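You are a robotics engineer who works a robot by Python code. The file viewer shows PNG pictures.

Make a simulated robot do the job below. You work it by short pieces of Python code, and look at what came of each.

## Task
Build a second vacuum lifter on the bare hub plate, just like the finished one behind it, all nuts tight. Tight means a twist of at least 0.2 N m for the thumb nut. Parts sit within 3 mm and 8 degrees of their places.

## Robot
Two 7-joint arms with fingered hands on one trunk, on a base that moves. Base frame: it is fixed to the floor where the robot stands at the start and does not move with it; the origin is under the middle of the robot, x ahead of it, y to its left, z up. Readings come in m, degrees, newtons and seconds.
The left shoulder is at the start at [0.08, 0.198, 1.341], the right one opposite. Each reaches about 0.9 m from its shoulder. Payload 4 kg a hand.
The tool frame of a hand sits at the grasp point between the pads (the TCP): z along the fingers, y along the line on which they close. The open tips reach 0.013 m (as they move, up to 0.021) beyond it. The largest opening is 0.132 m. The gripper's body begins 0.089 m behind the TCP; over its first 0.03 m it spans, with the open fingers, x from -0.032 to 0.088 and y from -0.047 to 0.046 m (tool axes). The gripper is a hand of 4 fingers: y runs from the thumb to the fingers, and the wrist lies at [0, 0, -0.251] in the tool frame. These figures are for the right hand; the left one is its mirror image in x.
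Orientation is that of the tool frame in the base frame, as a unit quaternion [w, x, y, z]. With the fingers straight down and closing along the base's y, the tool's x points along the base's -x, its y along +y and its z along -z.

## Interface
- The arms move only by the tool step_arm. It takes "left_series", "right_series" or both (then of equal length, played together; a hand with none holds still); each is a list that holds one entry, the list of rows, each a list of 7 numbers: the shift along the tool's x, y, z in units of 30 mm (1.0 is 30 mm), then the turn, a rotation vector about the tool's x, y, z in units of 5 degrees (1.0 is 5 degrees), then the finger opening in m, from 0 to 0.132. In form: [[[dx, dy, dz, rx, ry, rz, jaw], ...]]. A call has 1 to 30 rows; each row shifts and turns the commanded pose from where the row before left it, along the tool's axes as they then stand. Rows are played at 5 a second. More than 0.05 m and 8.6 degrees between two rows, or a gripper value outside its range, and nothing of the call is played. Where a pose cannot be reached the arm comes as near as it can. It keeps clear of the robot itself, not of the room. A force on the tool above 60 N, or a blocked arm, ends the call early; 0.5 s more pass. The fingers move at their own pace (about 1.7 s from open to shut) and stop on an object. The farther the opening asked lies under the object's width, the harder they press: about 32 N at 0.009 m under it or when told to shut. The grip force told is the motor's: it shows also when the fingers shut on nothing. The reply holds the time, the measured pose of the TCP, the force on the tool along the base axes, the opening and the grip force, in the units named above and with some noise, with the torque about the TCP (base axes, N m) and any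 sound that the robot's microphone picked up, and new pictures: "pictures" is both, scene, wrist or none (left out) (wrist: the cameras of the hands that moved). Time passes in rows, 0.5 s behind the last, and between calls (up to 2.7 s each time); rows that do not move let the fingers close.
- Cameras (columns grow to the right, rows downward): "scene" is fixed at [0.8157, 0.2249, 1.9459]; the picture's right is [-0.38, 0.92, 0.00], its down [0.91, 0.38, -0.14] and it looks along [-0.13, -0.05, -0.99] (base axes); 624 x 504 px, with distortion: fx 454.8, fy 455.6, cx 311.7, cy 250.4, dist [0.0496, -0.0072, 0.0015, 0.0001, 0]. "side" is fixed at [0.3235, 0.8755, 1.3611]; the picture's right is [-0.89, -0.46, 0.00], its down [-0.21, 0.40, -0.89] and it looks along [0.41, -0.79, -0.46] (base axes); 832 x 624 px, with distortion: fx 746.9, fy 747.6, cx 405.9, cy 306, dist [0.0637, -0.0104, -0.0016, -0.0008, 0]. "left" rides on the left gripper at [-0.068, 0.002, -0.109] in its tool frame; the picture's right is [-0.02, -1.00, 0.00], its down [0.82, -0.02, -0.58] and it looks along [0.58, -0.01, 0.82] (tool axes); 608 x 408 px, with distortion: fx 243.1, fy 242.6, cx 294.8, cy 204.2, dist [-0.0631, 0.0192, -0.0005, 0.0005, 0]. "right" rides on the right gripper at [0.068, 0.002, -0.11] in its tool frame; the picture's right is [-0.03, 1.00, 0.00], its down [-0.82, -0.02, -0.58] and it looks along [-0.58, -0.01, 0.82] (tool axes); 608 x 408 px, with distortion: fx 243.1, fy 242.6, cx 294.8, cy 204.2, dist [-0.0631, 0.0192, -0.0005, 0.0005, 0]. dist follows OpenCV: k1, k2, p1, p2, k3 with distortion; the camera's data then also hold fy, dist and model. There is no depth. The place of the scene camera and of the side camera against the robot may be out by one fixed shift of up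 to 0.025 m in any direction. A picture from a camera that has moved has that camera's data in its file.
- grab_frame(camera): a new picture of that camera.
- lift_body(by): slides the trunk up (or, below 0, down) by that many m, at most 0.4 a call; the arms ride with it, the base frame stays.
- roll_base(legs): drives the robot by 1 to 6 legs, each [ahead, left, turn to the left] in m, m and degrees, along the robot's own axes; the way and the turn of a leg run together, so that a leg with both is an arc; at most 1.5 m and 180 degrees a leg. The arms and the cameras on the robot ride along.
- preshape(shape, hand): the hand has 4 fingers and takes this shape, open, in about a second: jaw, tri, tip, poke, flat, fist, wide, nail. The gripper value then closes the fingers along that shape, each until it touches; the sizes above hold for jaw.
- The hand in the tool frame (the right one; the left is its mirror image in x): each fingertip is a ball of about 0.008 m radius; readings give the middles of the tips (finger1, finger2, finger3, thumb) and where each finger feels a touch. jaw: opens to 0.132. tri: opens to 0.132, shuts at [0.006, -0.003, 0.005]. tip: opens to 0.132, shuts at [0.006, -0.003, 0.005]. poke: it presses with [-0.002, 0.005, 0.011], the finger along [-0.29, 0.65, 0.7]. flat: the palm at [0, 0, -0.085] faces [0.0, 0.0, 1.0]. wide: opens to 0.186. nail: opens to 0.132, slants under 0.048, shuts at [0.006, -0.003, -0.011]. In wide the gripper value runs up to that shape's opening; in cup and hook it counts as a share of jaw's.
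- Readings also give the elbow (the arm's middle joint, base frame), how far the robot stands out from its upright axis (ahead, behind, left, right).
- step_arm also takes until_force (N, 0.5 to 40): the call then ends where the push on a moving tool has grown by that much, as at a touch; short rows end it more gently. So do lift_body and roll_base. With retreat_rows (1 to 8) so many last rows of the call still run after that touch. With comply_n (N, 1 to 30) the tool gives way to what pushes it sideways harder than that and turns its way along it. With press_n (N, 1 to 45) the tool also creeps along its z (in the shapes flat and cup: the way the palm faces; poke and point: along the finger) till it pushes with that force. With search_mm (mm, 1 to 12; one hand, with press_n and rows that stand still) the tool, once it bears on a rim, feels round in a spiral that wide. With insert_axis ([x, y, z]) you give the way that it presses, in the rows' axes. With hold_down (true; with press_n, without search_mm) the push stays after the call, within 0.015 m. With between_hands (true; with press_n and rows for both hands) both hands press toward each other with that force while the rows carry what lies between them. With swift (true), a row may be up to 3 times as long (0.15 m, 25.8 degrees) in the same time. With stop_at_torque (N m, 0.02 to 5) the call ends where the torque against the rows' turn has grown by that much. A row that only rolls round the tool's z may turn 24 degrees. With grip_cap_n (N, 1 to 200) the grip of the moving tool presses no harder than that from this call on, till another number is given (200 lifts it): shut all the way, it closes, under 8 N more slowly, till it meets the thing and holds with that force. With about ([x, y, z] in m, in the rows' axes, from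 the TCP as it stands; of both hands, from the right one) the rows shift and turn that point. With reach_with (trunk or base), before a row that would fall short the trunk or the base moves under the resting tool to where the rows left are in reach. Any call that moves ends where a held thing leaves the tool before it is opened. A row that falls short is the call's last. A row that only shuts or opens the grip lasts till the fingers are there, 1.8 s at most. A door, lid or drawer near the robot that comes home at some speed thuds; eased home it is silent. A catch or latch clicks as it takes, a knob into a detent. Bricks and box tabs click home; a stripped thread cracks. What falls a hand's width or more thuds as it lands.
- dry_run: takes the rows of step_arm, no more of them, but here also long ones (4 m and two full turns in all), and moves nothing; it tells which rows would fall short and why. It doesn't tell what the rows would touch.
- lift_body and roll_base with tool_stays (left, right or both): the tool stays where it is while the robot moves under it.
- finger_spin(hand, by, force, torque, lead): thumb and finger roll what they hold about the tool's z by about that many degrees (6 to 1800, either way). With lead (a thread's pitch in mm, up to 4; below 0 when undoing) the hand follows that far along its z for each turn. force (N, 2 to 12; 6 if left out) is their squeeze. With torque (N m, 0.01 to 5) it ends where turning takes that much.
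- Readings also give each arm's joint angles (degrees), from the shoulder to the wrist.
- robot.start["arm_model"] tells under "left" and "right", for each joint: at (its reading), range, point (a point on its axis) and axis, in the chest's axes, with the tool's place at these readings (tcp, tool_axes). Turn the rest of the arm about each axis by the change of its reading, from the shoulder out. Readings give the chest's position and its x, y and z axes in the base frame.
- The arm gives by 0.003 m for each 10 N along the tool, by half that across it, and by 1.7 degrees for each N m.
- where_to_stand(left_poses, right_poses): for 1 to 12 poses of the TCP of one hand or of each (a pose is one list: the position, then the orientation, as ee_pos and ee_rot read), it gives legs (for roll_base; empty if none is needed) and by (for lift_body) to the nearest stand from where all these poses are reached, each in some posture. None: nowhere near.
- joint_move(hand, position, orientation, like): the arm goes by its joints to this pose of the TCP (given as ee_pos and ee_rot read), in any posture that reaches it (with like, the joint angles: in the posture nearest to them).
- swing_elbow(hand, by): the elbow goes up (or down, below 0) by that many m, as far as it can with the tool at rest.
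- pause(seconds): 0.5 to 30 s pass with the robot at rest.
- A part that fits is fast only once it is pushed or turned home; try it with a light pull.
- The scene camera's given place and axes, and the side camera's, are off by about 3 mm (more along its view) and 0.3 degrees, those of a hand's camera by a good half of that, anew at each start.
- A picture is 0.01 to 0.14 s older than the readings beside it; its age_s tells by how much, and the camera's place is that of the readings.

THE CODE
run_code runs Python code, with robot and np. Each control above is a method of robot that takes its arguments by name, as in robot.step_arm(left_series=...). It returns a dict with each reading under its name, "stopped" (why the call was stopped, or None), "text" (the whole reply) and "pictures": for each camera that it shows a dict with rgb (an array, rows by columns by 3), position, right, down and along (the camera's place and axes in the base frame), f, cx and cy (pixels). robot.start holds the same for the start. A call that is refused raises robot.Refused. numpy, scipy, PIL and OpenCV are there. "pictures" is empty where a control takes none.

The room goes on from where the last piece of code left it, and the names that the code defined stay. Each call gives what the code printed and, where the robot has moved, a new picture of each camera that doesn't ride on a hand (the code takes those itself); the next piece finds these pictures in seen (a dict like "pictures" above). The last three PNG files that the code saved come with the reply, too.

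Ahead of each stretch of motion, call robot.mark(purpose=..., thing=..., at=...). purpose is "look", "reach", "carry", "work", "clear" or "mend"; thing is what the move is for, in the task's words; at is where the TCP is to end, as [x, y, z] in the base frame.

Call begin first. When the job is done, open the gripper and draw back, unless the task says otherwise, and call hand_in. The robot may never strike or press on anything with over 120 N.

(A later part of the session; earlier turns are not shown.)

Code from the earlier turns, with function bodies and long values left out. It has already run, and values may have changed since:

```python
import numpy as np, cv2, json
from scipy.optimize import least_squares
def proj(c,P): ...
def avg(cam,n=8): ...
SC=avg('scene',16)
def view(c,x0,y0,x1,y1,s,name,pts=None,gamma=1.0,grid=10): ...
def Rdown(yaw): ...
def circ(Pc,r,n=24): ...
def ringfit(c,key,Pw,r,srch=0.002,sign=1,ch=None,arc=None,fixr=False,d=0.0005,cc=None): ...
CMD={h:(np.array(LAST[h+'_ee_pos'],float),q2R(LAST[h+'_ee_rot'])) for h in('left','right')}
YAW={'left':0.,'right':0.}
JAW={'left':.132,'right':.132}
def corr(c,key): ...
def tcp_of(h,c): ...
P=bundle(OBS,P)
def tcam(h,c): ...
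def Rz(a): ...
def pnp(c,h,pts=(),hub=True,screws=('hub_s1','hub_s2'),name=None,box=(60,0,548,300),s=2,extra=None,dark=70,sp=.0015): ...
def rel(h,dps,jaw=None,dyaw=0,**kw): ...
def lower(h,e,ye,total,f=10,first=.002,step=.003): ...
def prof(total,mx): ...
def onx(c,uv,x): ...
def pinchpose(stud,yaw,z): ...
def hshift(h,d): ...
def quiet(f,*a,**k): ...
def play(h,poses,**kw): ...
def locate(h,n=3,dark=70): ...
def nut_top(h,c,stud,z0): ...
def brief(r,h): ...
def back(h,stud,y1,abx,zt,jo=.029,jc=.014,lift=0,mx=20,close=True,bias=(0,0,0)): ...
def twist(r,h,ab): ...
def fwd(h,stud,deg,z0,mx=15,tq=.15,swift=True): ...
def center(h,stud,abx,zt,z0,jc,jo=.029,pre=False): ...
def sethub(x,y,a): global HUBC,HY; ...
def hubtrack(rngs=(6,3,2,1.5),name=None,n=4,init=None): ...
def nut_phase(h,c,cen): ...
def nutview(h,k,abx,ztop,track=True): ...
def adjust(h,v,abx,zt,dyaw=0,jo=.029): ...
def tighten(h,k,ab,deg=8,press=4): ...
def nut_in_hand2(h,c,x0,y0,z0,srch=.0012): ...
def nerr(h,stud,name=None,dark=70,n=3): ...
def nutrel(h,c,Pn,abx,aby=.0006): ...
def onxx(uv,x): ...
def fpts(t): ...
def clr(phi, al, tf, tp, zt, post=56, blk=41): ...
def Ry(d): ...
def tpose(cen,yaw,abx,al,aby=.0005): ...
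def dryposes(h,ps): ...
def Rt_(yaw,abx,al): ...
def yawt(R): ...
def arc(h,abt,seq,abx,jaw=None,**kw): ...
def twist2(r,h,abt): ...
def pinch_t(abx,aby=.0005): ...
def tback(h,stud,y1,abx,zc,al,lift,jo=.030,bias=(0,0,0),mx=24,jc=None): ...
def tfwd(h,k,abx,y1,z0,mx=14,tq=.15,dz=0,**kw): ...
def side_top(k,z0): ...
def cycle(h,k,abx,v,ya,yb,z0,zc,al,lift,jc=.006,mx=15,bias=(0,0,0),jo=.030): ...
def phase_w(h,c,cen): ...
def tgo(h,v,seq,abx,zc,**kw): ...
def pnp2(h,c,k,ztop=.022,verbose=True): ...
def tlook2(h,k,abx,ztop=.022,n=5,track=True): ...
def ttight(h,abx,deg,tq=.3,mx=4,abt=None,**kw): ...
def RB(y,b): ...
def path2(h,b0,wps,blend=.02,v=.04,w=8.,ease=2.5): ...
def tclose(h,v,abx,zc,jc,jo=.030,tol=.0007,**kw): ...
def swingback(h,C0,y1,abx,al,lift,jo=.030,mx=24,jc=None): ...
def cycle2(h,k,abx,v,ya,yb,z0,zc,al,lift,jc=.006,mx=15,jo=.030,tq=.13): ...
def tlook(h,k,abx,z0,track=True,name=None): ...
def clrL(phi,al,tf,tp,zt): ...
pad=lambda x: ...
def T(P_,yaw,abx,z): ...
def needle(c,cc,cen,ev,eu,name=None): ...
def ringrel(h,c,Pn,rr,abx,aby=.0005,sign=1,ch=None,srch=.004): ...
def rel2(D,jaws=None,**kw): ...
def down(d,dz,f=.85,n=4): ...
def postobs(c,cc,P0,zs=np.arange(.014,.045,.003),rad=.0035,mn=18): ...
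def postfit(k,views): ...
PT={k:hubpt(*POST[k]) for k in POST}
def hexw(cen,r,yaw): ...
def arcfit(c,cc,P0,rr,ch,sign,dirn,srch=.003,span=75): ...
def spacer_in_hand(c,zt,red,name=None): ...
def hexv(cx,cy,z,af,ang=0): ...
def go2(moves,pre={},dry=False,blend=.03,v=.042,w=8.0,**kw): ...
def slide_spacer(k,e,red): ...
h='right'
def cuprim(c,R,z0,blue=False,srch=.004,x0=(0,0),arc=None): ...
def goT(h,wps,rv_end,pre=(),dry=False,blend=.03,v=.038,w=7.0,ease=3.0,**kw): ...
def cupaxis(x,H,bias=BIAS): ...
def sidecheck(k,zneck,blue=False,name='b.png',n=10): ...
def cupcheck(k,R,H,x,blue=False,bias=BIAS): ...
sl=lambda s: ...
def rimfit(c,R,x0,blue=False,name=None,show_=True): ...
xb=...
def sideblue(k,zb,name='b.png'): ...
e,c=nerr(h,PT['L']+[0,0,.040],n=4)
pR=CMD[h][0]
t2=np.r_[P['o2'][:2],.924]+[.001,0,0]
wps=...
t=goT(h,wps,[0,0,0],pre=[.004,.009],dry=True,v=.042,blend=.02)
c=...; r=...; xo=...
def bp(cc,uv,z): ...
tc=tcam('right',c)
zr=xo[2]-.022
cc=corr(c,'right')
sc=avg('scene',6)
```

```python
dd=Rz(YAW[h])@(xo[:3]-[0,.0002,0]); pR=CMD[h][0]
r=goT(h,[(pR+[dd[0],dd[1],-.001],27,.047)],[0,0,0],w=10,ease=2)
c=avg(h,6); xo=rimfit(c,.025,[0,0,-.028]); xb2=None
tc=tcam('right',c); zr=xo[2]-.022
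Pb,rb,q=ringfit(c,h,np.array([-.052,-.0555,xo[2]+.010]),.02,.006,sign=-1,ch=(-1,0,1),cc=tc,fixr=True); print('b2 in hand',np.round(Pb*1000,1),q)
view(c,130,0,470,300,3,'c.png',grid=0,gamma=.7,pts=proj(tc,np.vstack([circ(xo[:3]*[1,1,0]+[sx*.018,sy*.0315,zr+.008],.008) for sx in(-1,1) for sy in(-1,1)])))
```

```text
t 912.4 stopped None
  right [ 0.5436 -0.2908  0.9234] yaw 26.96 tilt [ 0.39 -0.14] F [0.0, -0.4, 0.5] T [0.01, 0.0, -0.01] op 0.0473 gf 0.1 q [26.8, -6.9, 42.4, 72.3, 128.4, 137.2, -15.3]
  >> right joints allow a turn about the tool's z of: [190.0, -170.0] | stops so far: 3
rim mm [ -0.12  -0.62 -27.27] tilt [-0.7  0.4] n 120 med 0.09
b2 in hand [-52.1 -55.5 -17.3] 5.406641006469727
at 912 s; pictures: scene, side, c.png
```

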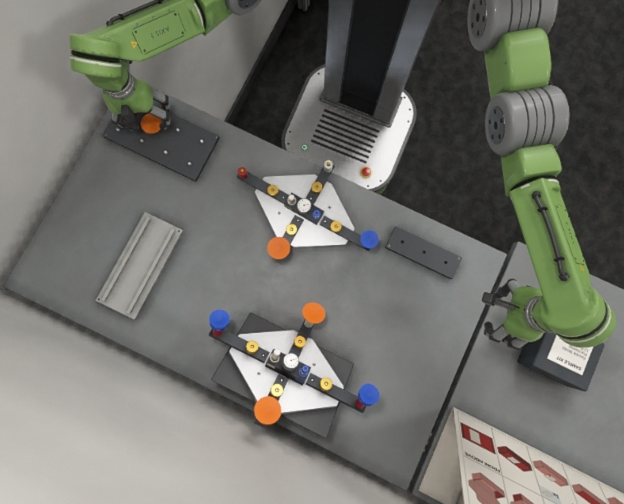

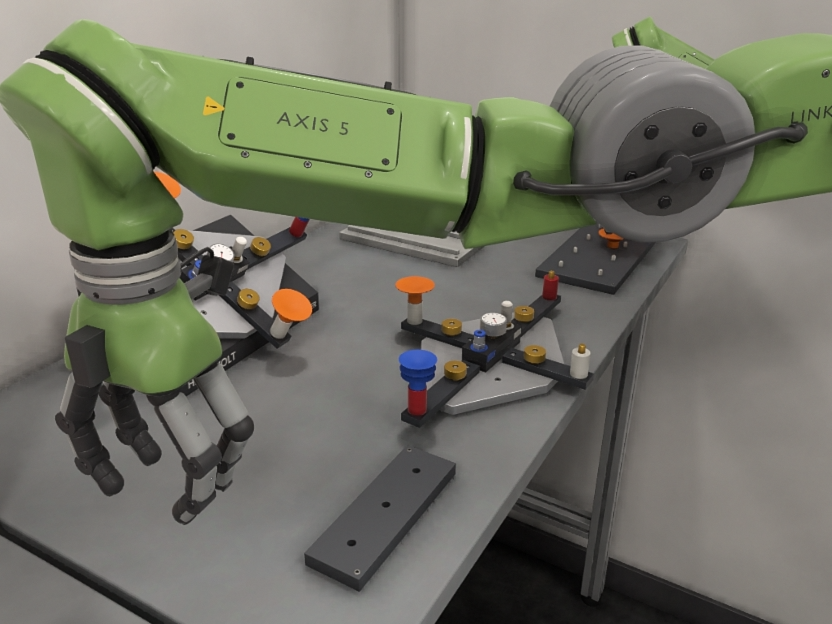

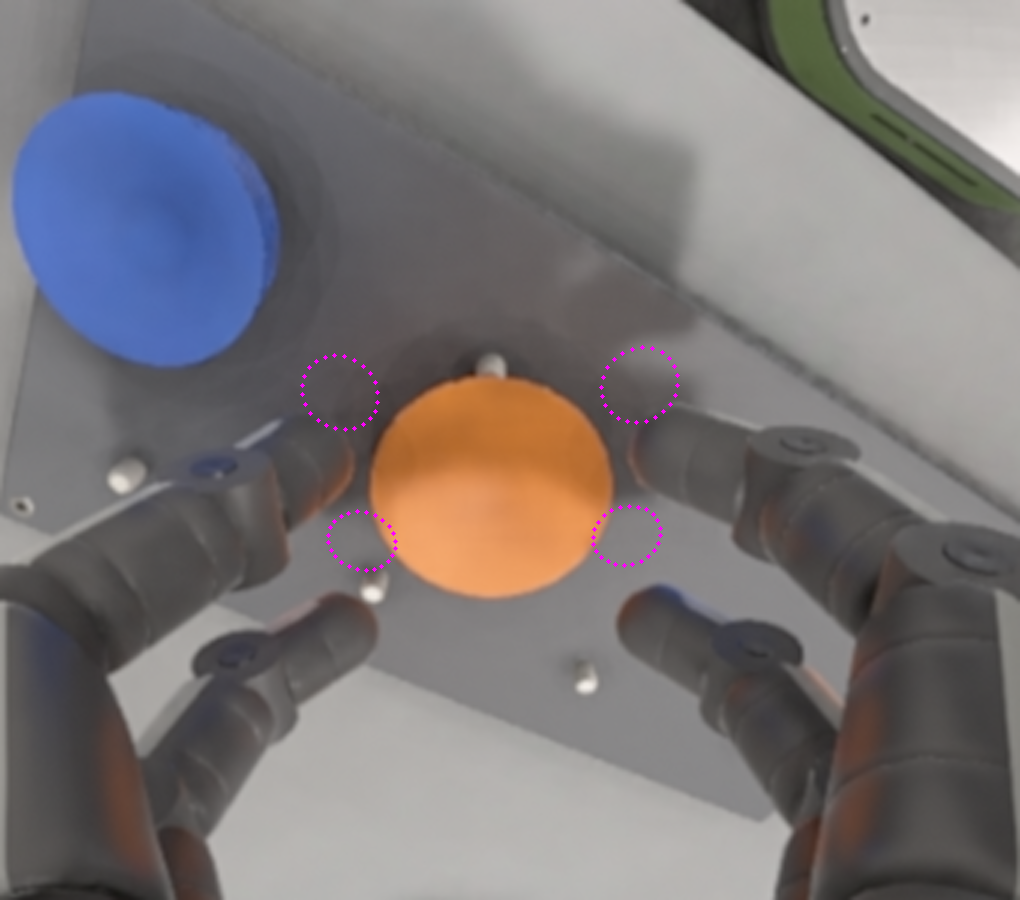

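```python
dd=Rz(YAW[h])@(xo[:3]-[0,.0002,0])
r=rel(h,down(dd,xo[2]-.0048,f=.7,n=5),until_force=3)
c=avg(h,6); xo=rimfit(c,.025,[0,0,.005],name='c.png'); print(r['right_fingertips'])
```

```text
t 914.2 stopped None
  right [ 0.5449 -0.2894  0.8904] yaw 26.93 tilt [ 0.14 -0.08] F [-0.2, -0.6, -0.1] T [-0.02, 0.0, -0.02] op 0.0474 gf 0.1 q [26.5, -4.8, 36.5, 71.8, 133.4, 129.7, -10.2]
  >> right joints allow a turn about the tool's z of: [180.0, -170.0] | stops so far: 3
rim mm [-1.52  0.3   5.17] tilt [-0.4  0.2] n 120 med 0.10
[[0.0182, 0.0323, 0.0052], [-0.0183, 0.0308, 0.0048], [-0.0177, -0.0311, 0.0053], [0.0186, -0.0316, 0.0047]]
at 914 s; pictures: scene, side, c.png
```

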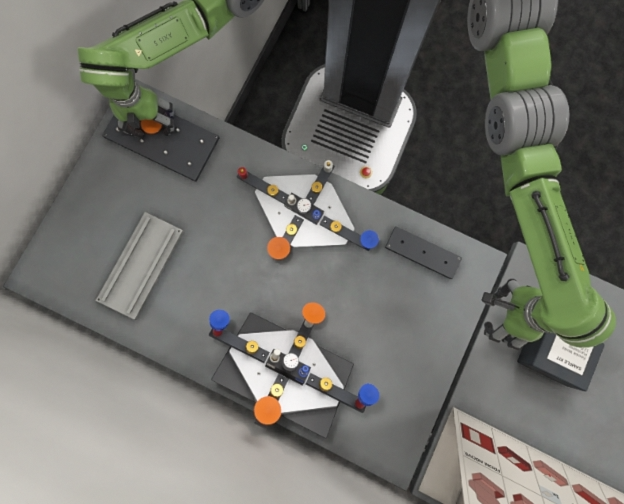

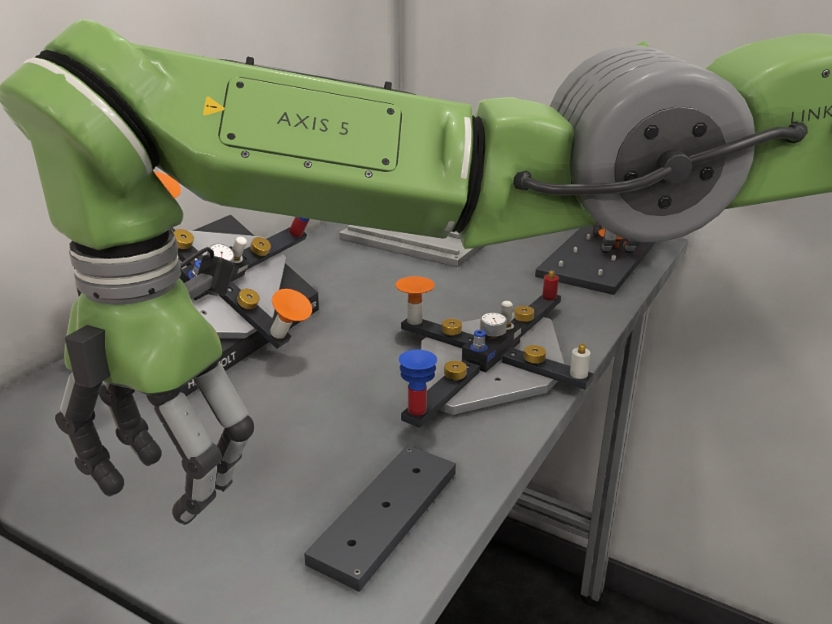

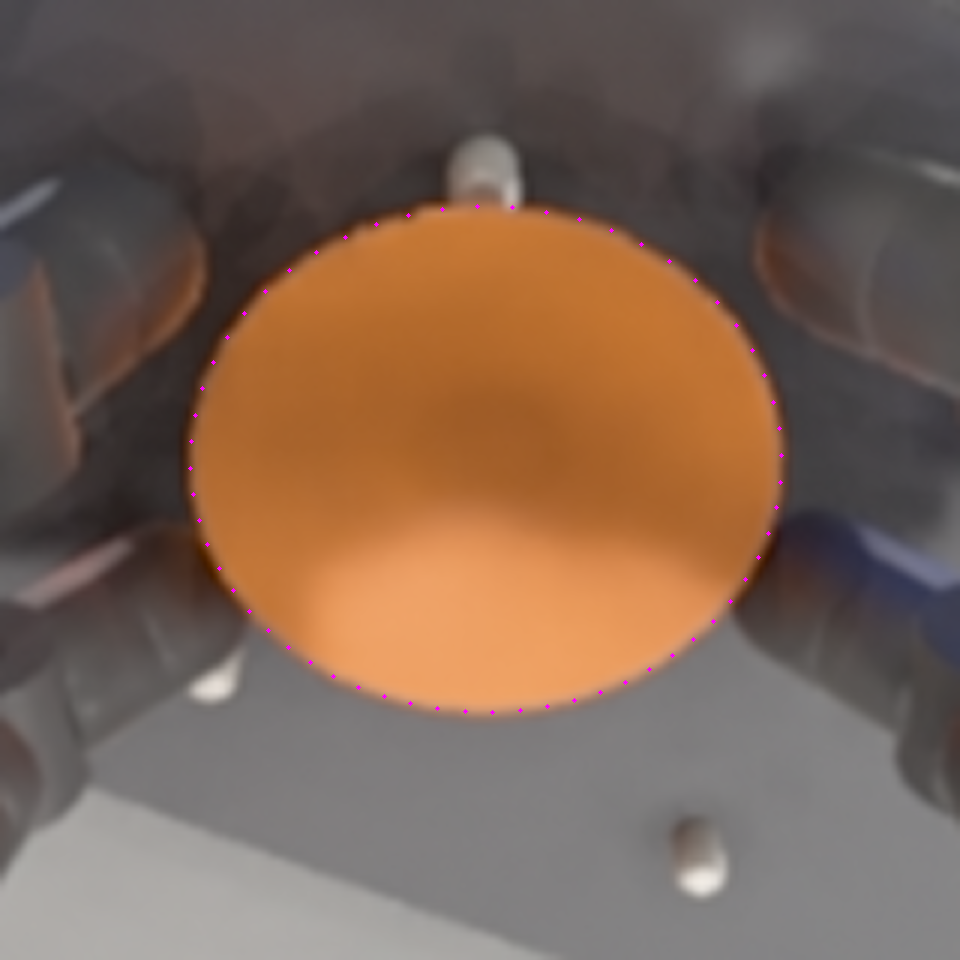

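```python
dd=Rz(YAW[h])@(xo[:3]-[0,.0002,0]); xo_up=xo.copy(); BO=np.array([-.5,.35])
r=rel(h,[[dd[0]*.5,dd[1]*.5,0],[dd[0]*.25,dd[1]*.25,0],[0,0,0],[0,0,0]],jaw=[.047,.031,.031,.031])
c=avg(h,6); xo=rimfit(c,.025,[0,0,.005],name='c.png'); print(r['right_fingertips'])
```

```text
t 915.9 stopped None
  right [ 0.5448 -0.2912  0.8916] yaw 26.93 tilt [0.11 0.03] F [-1.0, -0.4, 0.9] T [0.0, 0.0, 0.02] op 0.031 gf 0.1 q [26.6, -5.0, 36.6, 71.9, 133.3, 129.8, -10.3]
  >> left_mean force: [0.08, -0.29, 0.12] | right_mean force: [-0.21, -0.01, 0.03] | right joints allow a turn about the tool's z of: [180.0, -170.0] | stops so far: 3
rim mm [1.93 4.85 5.15] tilt [-2.6 -1.4] n 120 med 0.10
[[0.0174, 0.0245, 0.0056], [-0.0184, 0.0241, 0.0051], [-0.0178, -0.0227, 0.0053], [0.0189, -0.0231, 0.0052]]
at 916 s; pictures: scene, side, c.png
```

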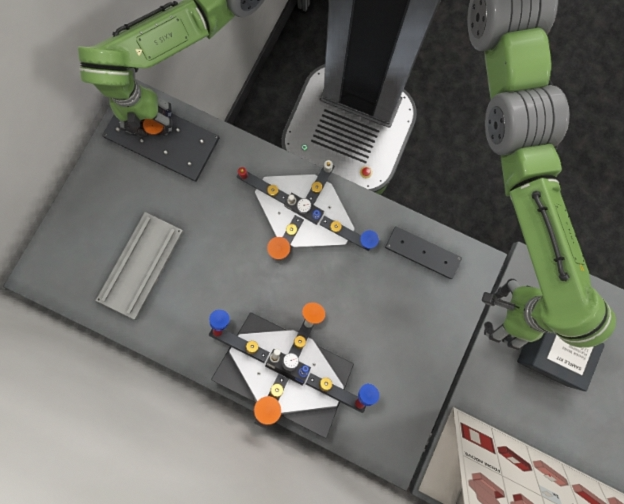

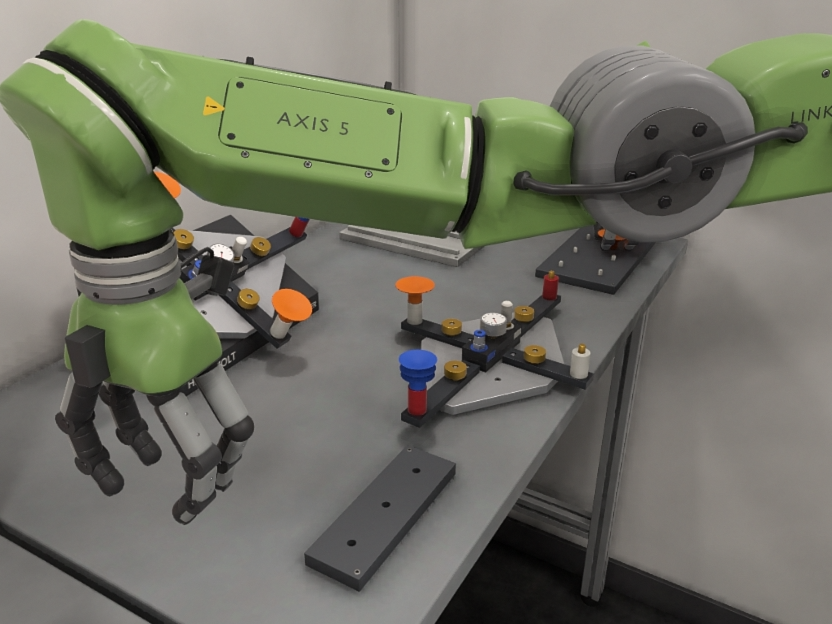

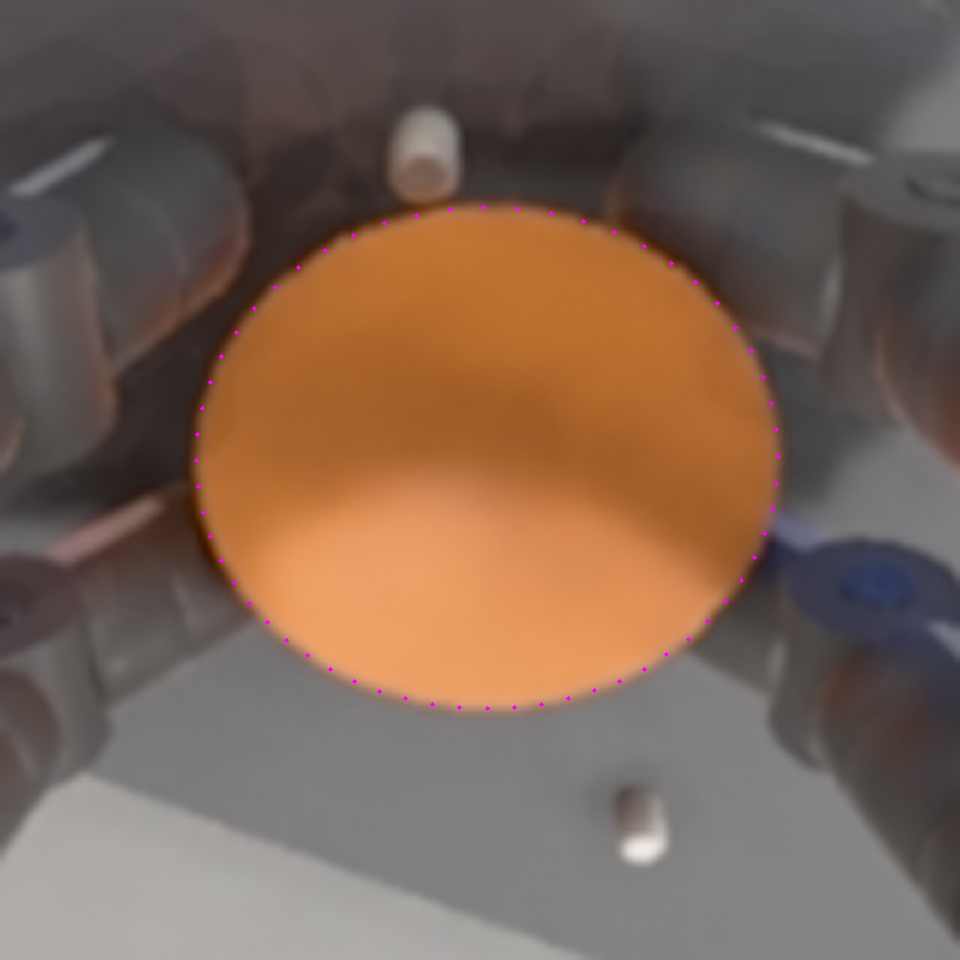

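```python
dd=Rz(YAW[h])@np.array([.0026,.0050,0])*.85
r=rel(h,[dd*.3,dd*.45,dd*.25])
c=avg(h,6); xo=rimfit(c,.025,[0,0,.005],name='c.png'); print(r['right_fingertips'])
```

```text
t 916.7 stopped None
  right [ 0.5447 -0.287   0.8909] yaw 26.96 tilt [0.22 0.05] F [0.0, -1.1, -0.6] T [0.0, 0.02, 0.02] op 0.0309 gf 0.0 q [26.2, -5.4, 36.7, 72.3, 133.2, 129.9, -10.0]
  >> right joints allow a turn about the tool's z of: [180.0, -170.0] | stops so far: 3
rim mm [1.2  2.59 4.62] tilt [-0.4  0. ] n 120 med 0.10
[[0.0174, 0.0245, 0.0056], [-0.0184, 0.0241, 0.0051], [-0.0178, -0.0227, 0.0053], [0.0189, -0.0231, 0.0052]]
at 917 s; pictures: scene, side, c.png
```

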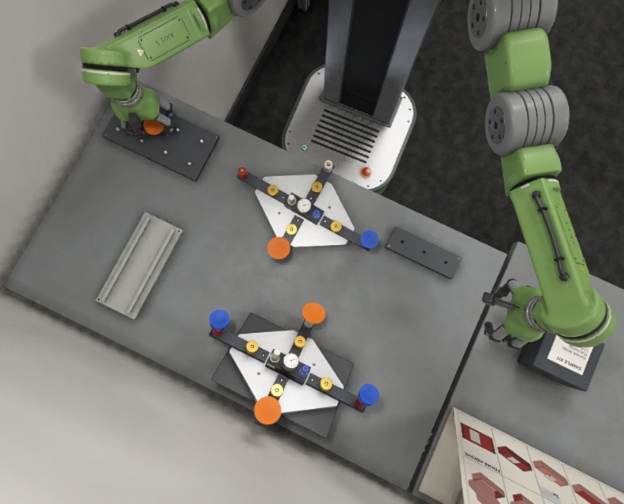

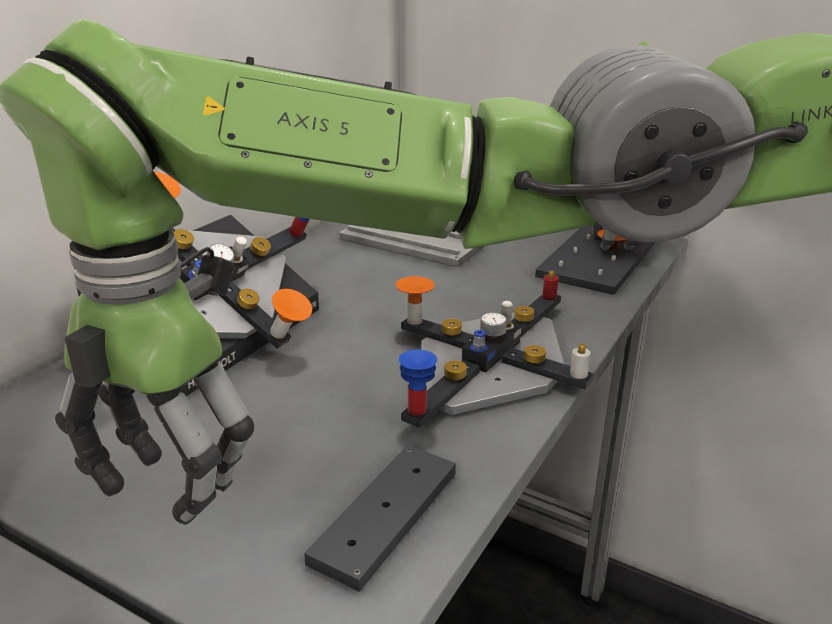

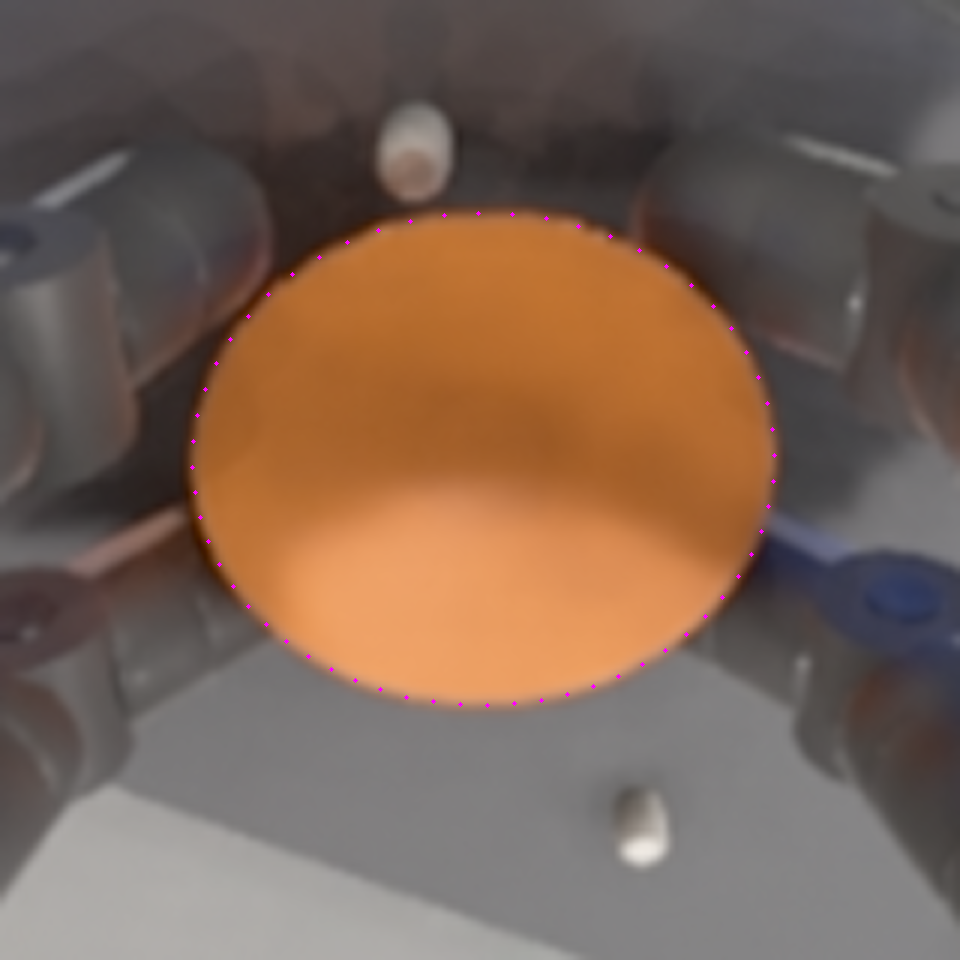

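```python
robot.mark(purpose='carry',thing='second orange cup onto the near post',at=[0.482,0.131,0.932])
dd=Rz(YAW[h])@np.array([.0009,.0012,0])
r=rel(h,[dd*.6,dd*.4+[0,0,.001],[0,0,.002],[0,0,.004],[0,0,.005],[0,0,.003]])
c=avg(h,6); xo=rimfit(c,.025,[0,0.001,.003],name='c.png')
```

```text
t 918.2 stopped None
  right [ 0.5445 -0.2857  0.9058] yaw 26.93 tilt [0.31 0.19] F [0.6, -0.4, -0.4] T [-0.03, -0.01, 0.01] op 0.0312 gf 0.1 q [26.1, -6.3, 39.2, 72.7, 131.0, 133.3, -12.0]
  >> right joints allow a turn about the tool's z of: [190.0, -170.0] | stops so far: 3
rim mm [1.3  0.29 0.26] tilt [-1.1  0.5] n 119 med 0.10
at 918 s; pictures: scene, side, c.png
```

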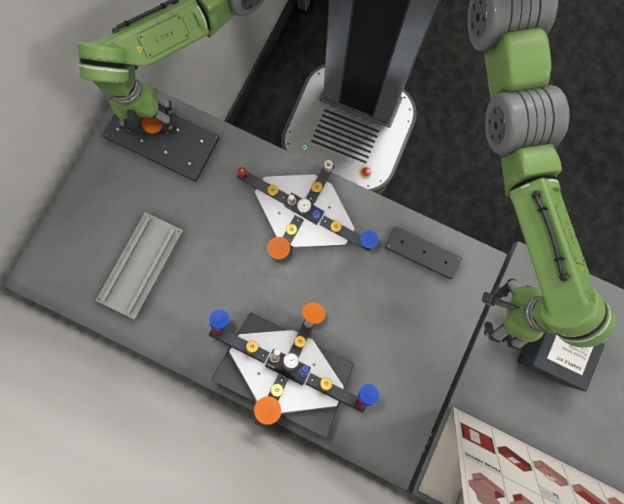

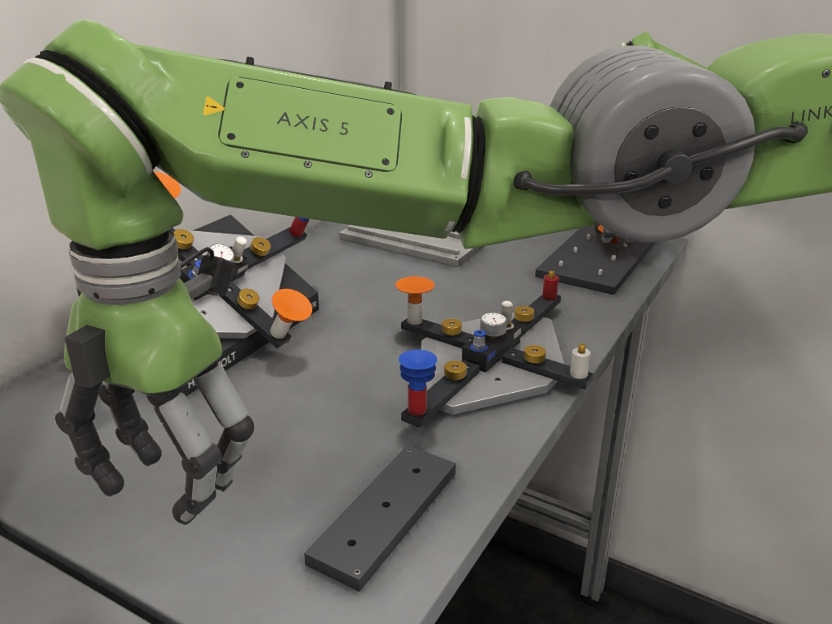

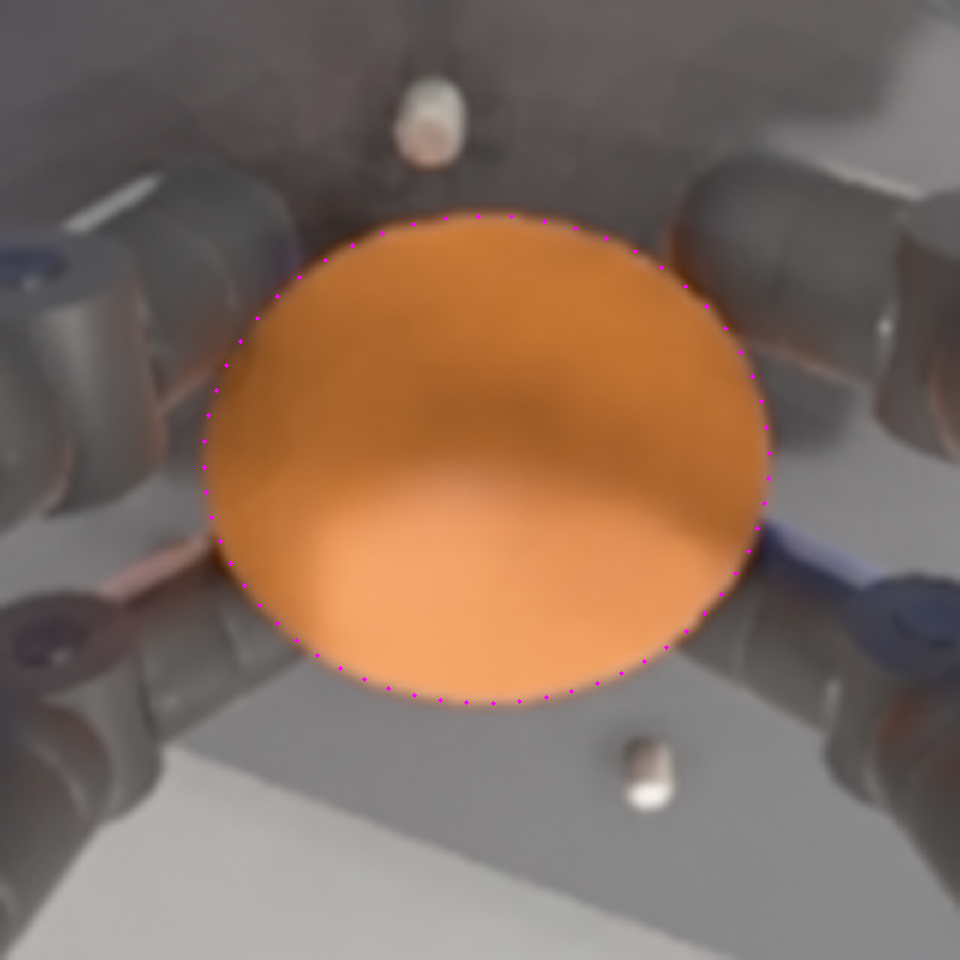

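```python
u,nb,rv=cupaxis(xo,.022,BO); print(u,nb,np.degrees(rv))
yN=14; tN=PT['N']+[0,0,.048+.010]-Rz(yN)@nb; print(tN)
pR=CMD[h][0]; j=JAW[h]
wps=[(np.array([pR[0]+.008,pR[1]+.03,.945]),27,j),(np.array([.545,-.06,.958]),21,j),(np.r_[tN[:2]+[.006,-.02],.961],yN,j),(tN,yN,j)]
t=goT(h,wps,[0,0,0],dry=True,v=.034,ease=4,blend=.05)
if 'every row is in reach' in t:
    r=goT(h,wps,[0,0,0],v=.034,ease=4,blend=.05)
    xo,e,c=cupcheck('N',.025,.022,xo,False,BO); sidecheck('N',PT['N'][2]+.048+e[2]+.001)
    view(c,150,20,450,300,3,'a.png',pts=proj(corr(c,'right'),circ(PT['N']+[0,0,.010],.01)),grid=0,gamma=.7)
```

```text
[-0.0108  0.0027  0.9999] [ 0.0015  0.0002 -0.0217] [ 0.1529  0.62   -0.    ]
[0.4803 0.1309 0.954 ]
17 rows: every row is in reach
t 922.1 stopped None
  right [0.4784 0.132  0.9554] yaw 13.89 tilt [ 0.24 -0.09] F [-0.2, -0.3, 0.5] T [0.0, 0.02, 0.0] op 0.0312 gf 0.1 q [-38.4, -8.3, 38.2, 85.1, 115.6, 152.8, 50.3]
  >> right joints allow a turn about the tool's z of: [130.0, -240.0] | stops so far: 3
rim mm [ 2.17  0.34 -1.12] tilt [-2.4  1.9] n 120 med 0.21
neck err mm [-0.56  0.22 10.12] across side view 0.43 axis [-2.4  0.8]
side: post 1.35 (w 7.3) neck 2.65 (w 17.9) -> 1.30 mm
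at 922 s; pictures: scene, side, b.png, a.png
```

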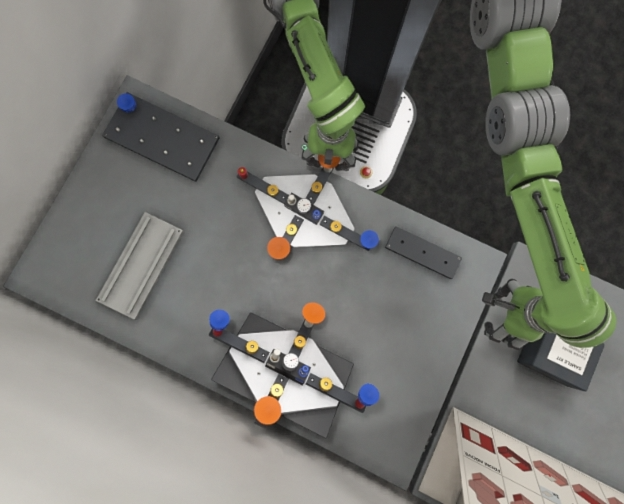

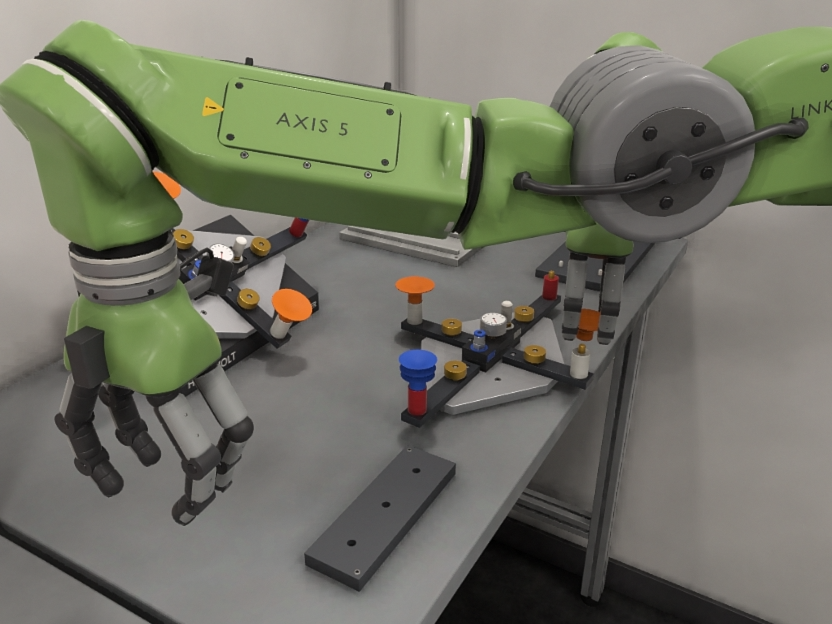

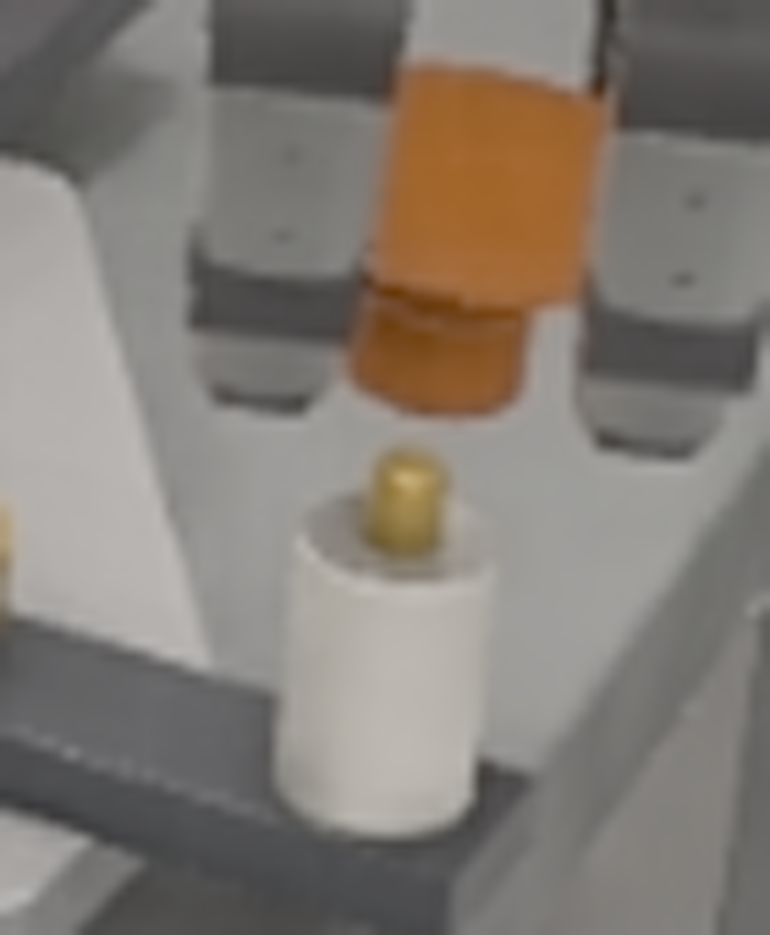

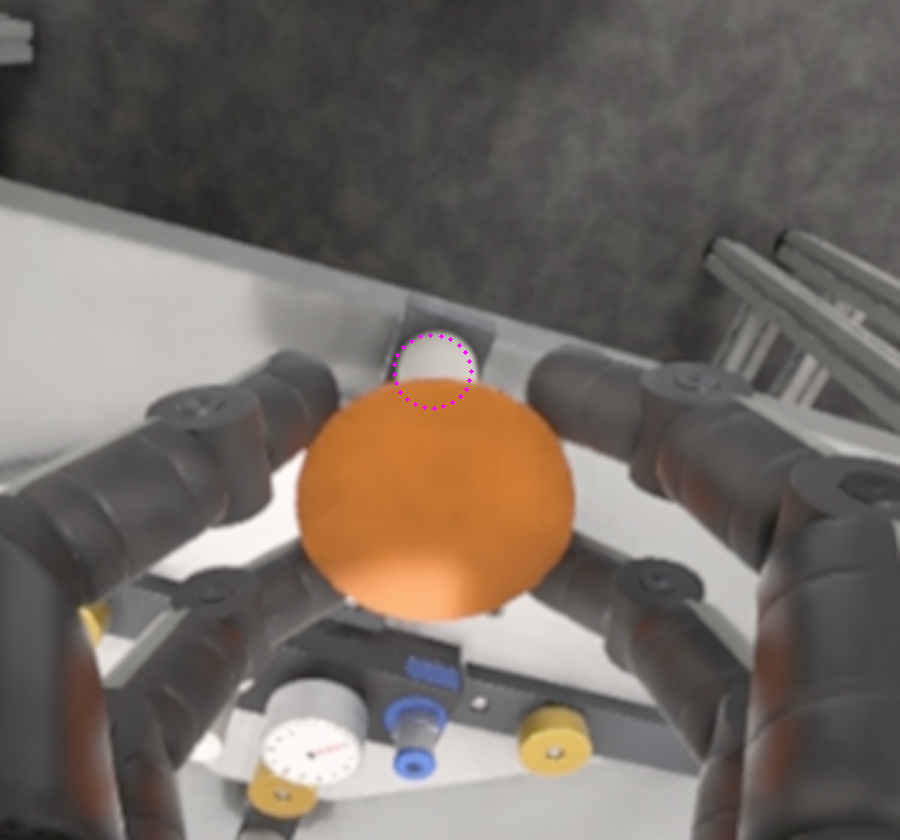

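```python
cc=corr(c,h); E=pnp(c,h); cc=corr(c,h)
pb,q=arcfit(c,cc,PT['N']+[0,0,.010],.010,None,-1,180+yN,.003,span=85); print('spacer base',np.round((pb-PT['N'])*1000,2),q)
xo=rimfit(c,.025,xo,name='c.png')
p,Rt=tcp_of(h,c); Rh=Rt@Rdown(0).T
for nm,xx in (('now',xo),('at pick',np.array([.0013,.0003,.00026,-1.1,.5]))):
    u,nb,_=cupaxis(xx,.022,BO); e=p+Rh@nb-np.r_[pb[:2],PT['N'][2]+.048]; print(nm,np.round(e*1000,2),'hand',np.round(Rz(yN).T@e*1000,2))
view(c,270,115,320,165,16,'a.png',pts=proj(cc,circ(pb,.01)),grid=0,gamma=.7)
```

```text
pnp d [ 0.55  0.51 -0.21] [-0.    0.    0.17] infl 0.07 edges 35 med 0.07 pts []
spacer base [-0.93  1.   10.  ] 5.724297046661377
rim mm [ 2.16  0.35 -1.13] tilt [-2.4  2. ] n 120 med 0.22
now [ 0.38 -0.81 10.11] hand [ 0.17 -0.87 10.11]
at pick [-1.06 -0.64 11.48] hand [-1.19 -0.37 11.48]
at 922 s; pictures: c.png, a.png
```

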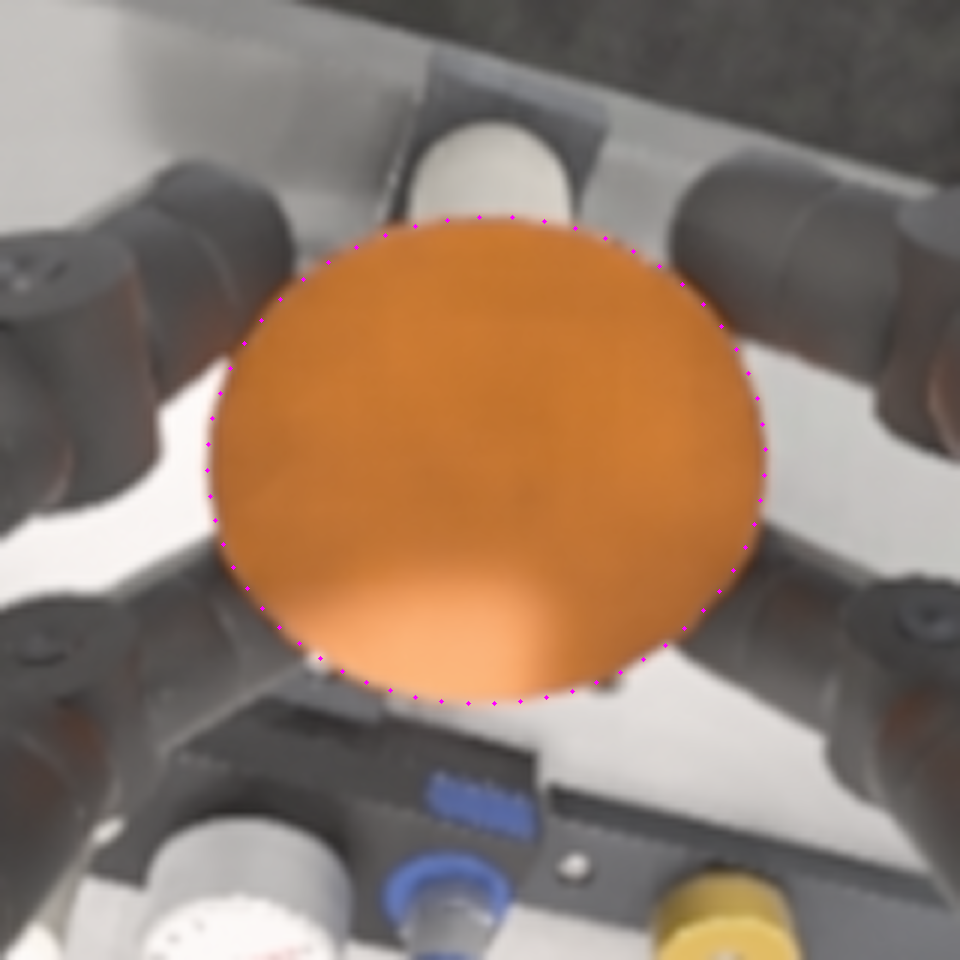

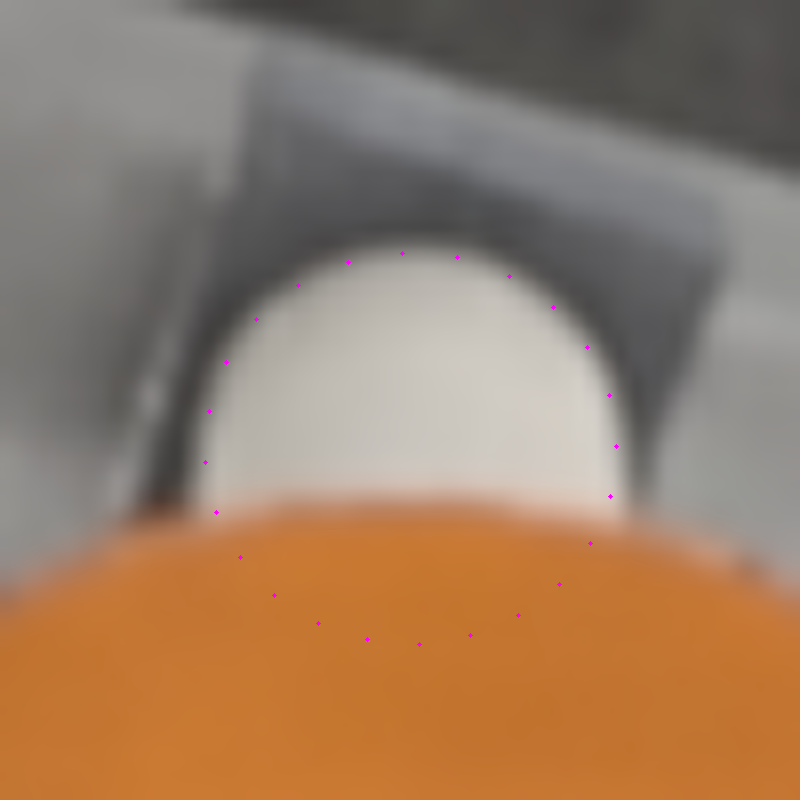

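```python
xp=np.array([.0013,.0003,.00026,-1.1,.5]); u,nb,_=cupaxis(xp,.022,BO)
def direct(k,yaw,nb,ch=None,sign=-1,n=5):
    c=avg(h,n); quiet(pnp,c,h); cc=corr(c,h); pb,q=arcfit(c,cc,PT[k]+[0,0,.010],.010,ch,sign,180+yaw,.003,span=70)
    p,Rt=tcp_of(h,c); e=p+Rt@Rdown(0).T@nb-np.r_[pb[:2],PT[k][2]+.048]; print('spacer base',np.round((pb-PT[k])[:2]*1000,2),'q %.1f'%q,'neck err',np.round(e*1000,2),'hand',np.round(Rz(yaw).T@e*1000,2)); return e,c
e=Rz(yN)@np.array([-.00125,-.00045,.0113])
r=rel(h,down(-e,-(e[2]-.004),f=.8,n=4))
e,c=direct('N',yN,nb); s_=sidecheck('N',PT['N'][2]+.048+e[2]+.001); rimfit(c,.025,xo)
```

```text
t 923.3 stopped None
  right [0.4804 0.1313 0.9478] yaw 13.89 tilt [0.34 0.04] F [-0.6, -0.5, 0.6] T [0.02, 0.0, 0.01] op 0.0312 gf 0.0 q [-38.2, -7.3, 36.1, 85.5, 117.3, 150.8, 51.8]
  >> right joints allow a turn about the tool's z of: [130.0, -240.0] | stops so far: 3
spacer base [-0.97 -0.18] q 5.5 neck err [ 0.7  -0.52  5.69] hand [ 0.55 -0.67  5.69]
side: post 1.30 (w 7.4) neck 0.65 (w 17.9) -> -0.65 mm
rim mm [ 2.11  0.37 -1.09] tilt [-2.1  2.5] n 120 med 0.18
at 923 s; pictures: scene, side, b.png
```

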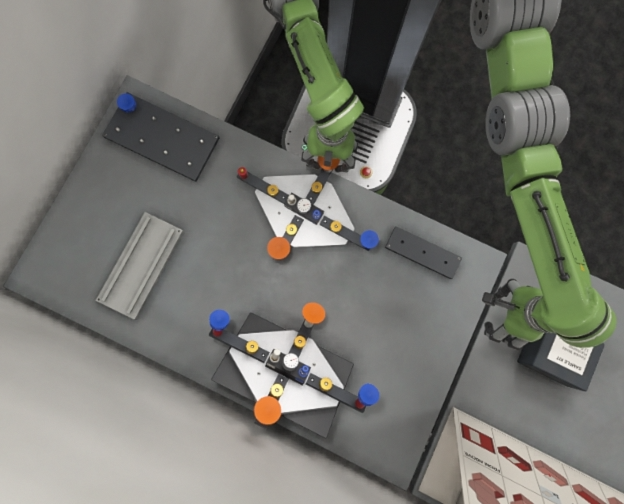

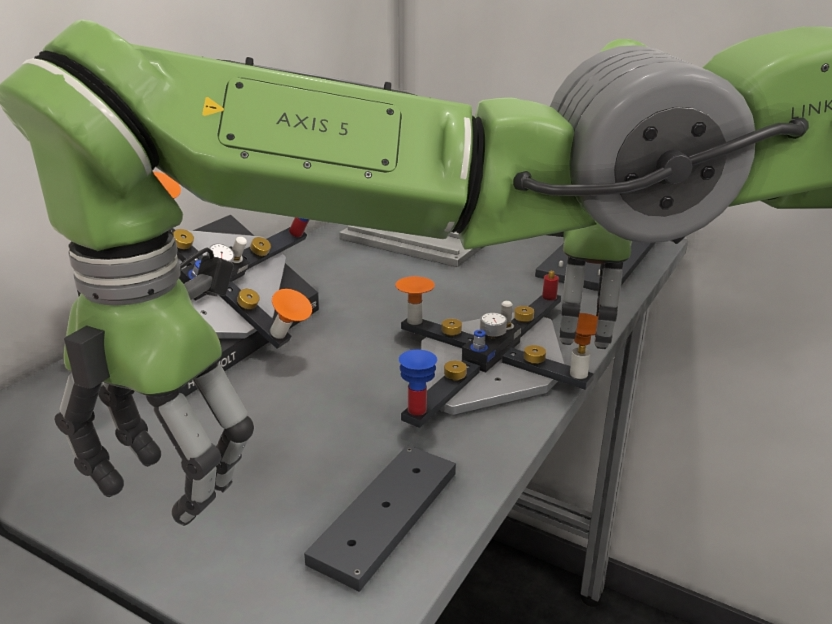

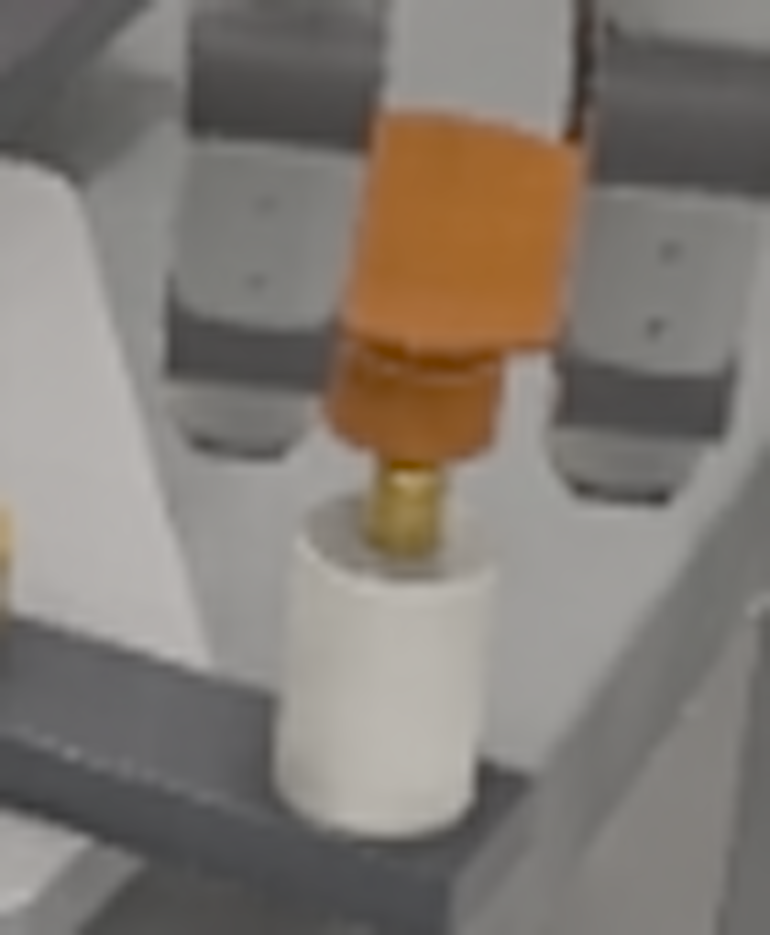

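```python
d_=-e*.55
r=rel(h,[[d_[0]*.6,d_[1]*.6,-.0008],[d_[0]*.4,d_[1]*.4,-.0015],[0,0,-.002],[0,0,-.002],[0,0,-.0022]],until_force=2.5)
e,c=direct('N',yN,nb); x_=rimfit(c,.025,xo)
sd=avg('side',10); view(sd,548,305,618,390,11,'b.png',grid=0,gamma=.6)
```

```text
t 924.8 stopped None
  right [0.4793 0.1306 0.9389] yaw 13.89 tilt [0.23 0.03] F [0.7, -0.3, 0.3] T [-0.02, 0.0, -0.02] op 0.0312 gf 0.1 q [-38.3, -6.6, 33.6, 86.2, 119.4, 148.4, 54.0]
  >> right joints allow a turn about the tool's z of: [130.0, -240.0] | stops so far: 3
spacer base [-0.6   0.33] q 5.5 neck err [-0.21 -0.47 -3.92] hand [-0.32 -0.4  -3.92]
rim mm [ 2.07  0.39 -1.2 ] tilt [-2.3  1.9] n 111 med 0.19
at 925 s; pictures: scene, side, b.png
```

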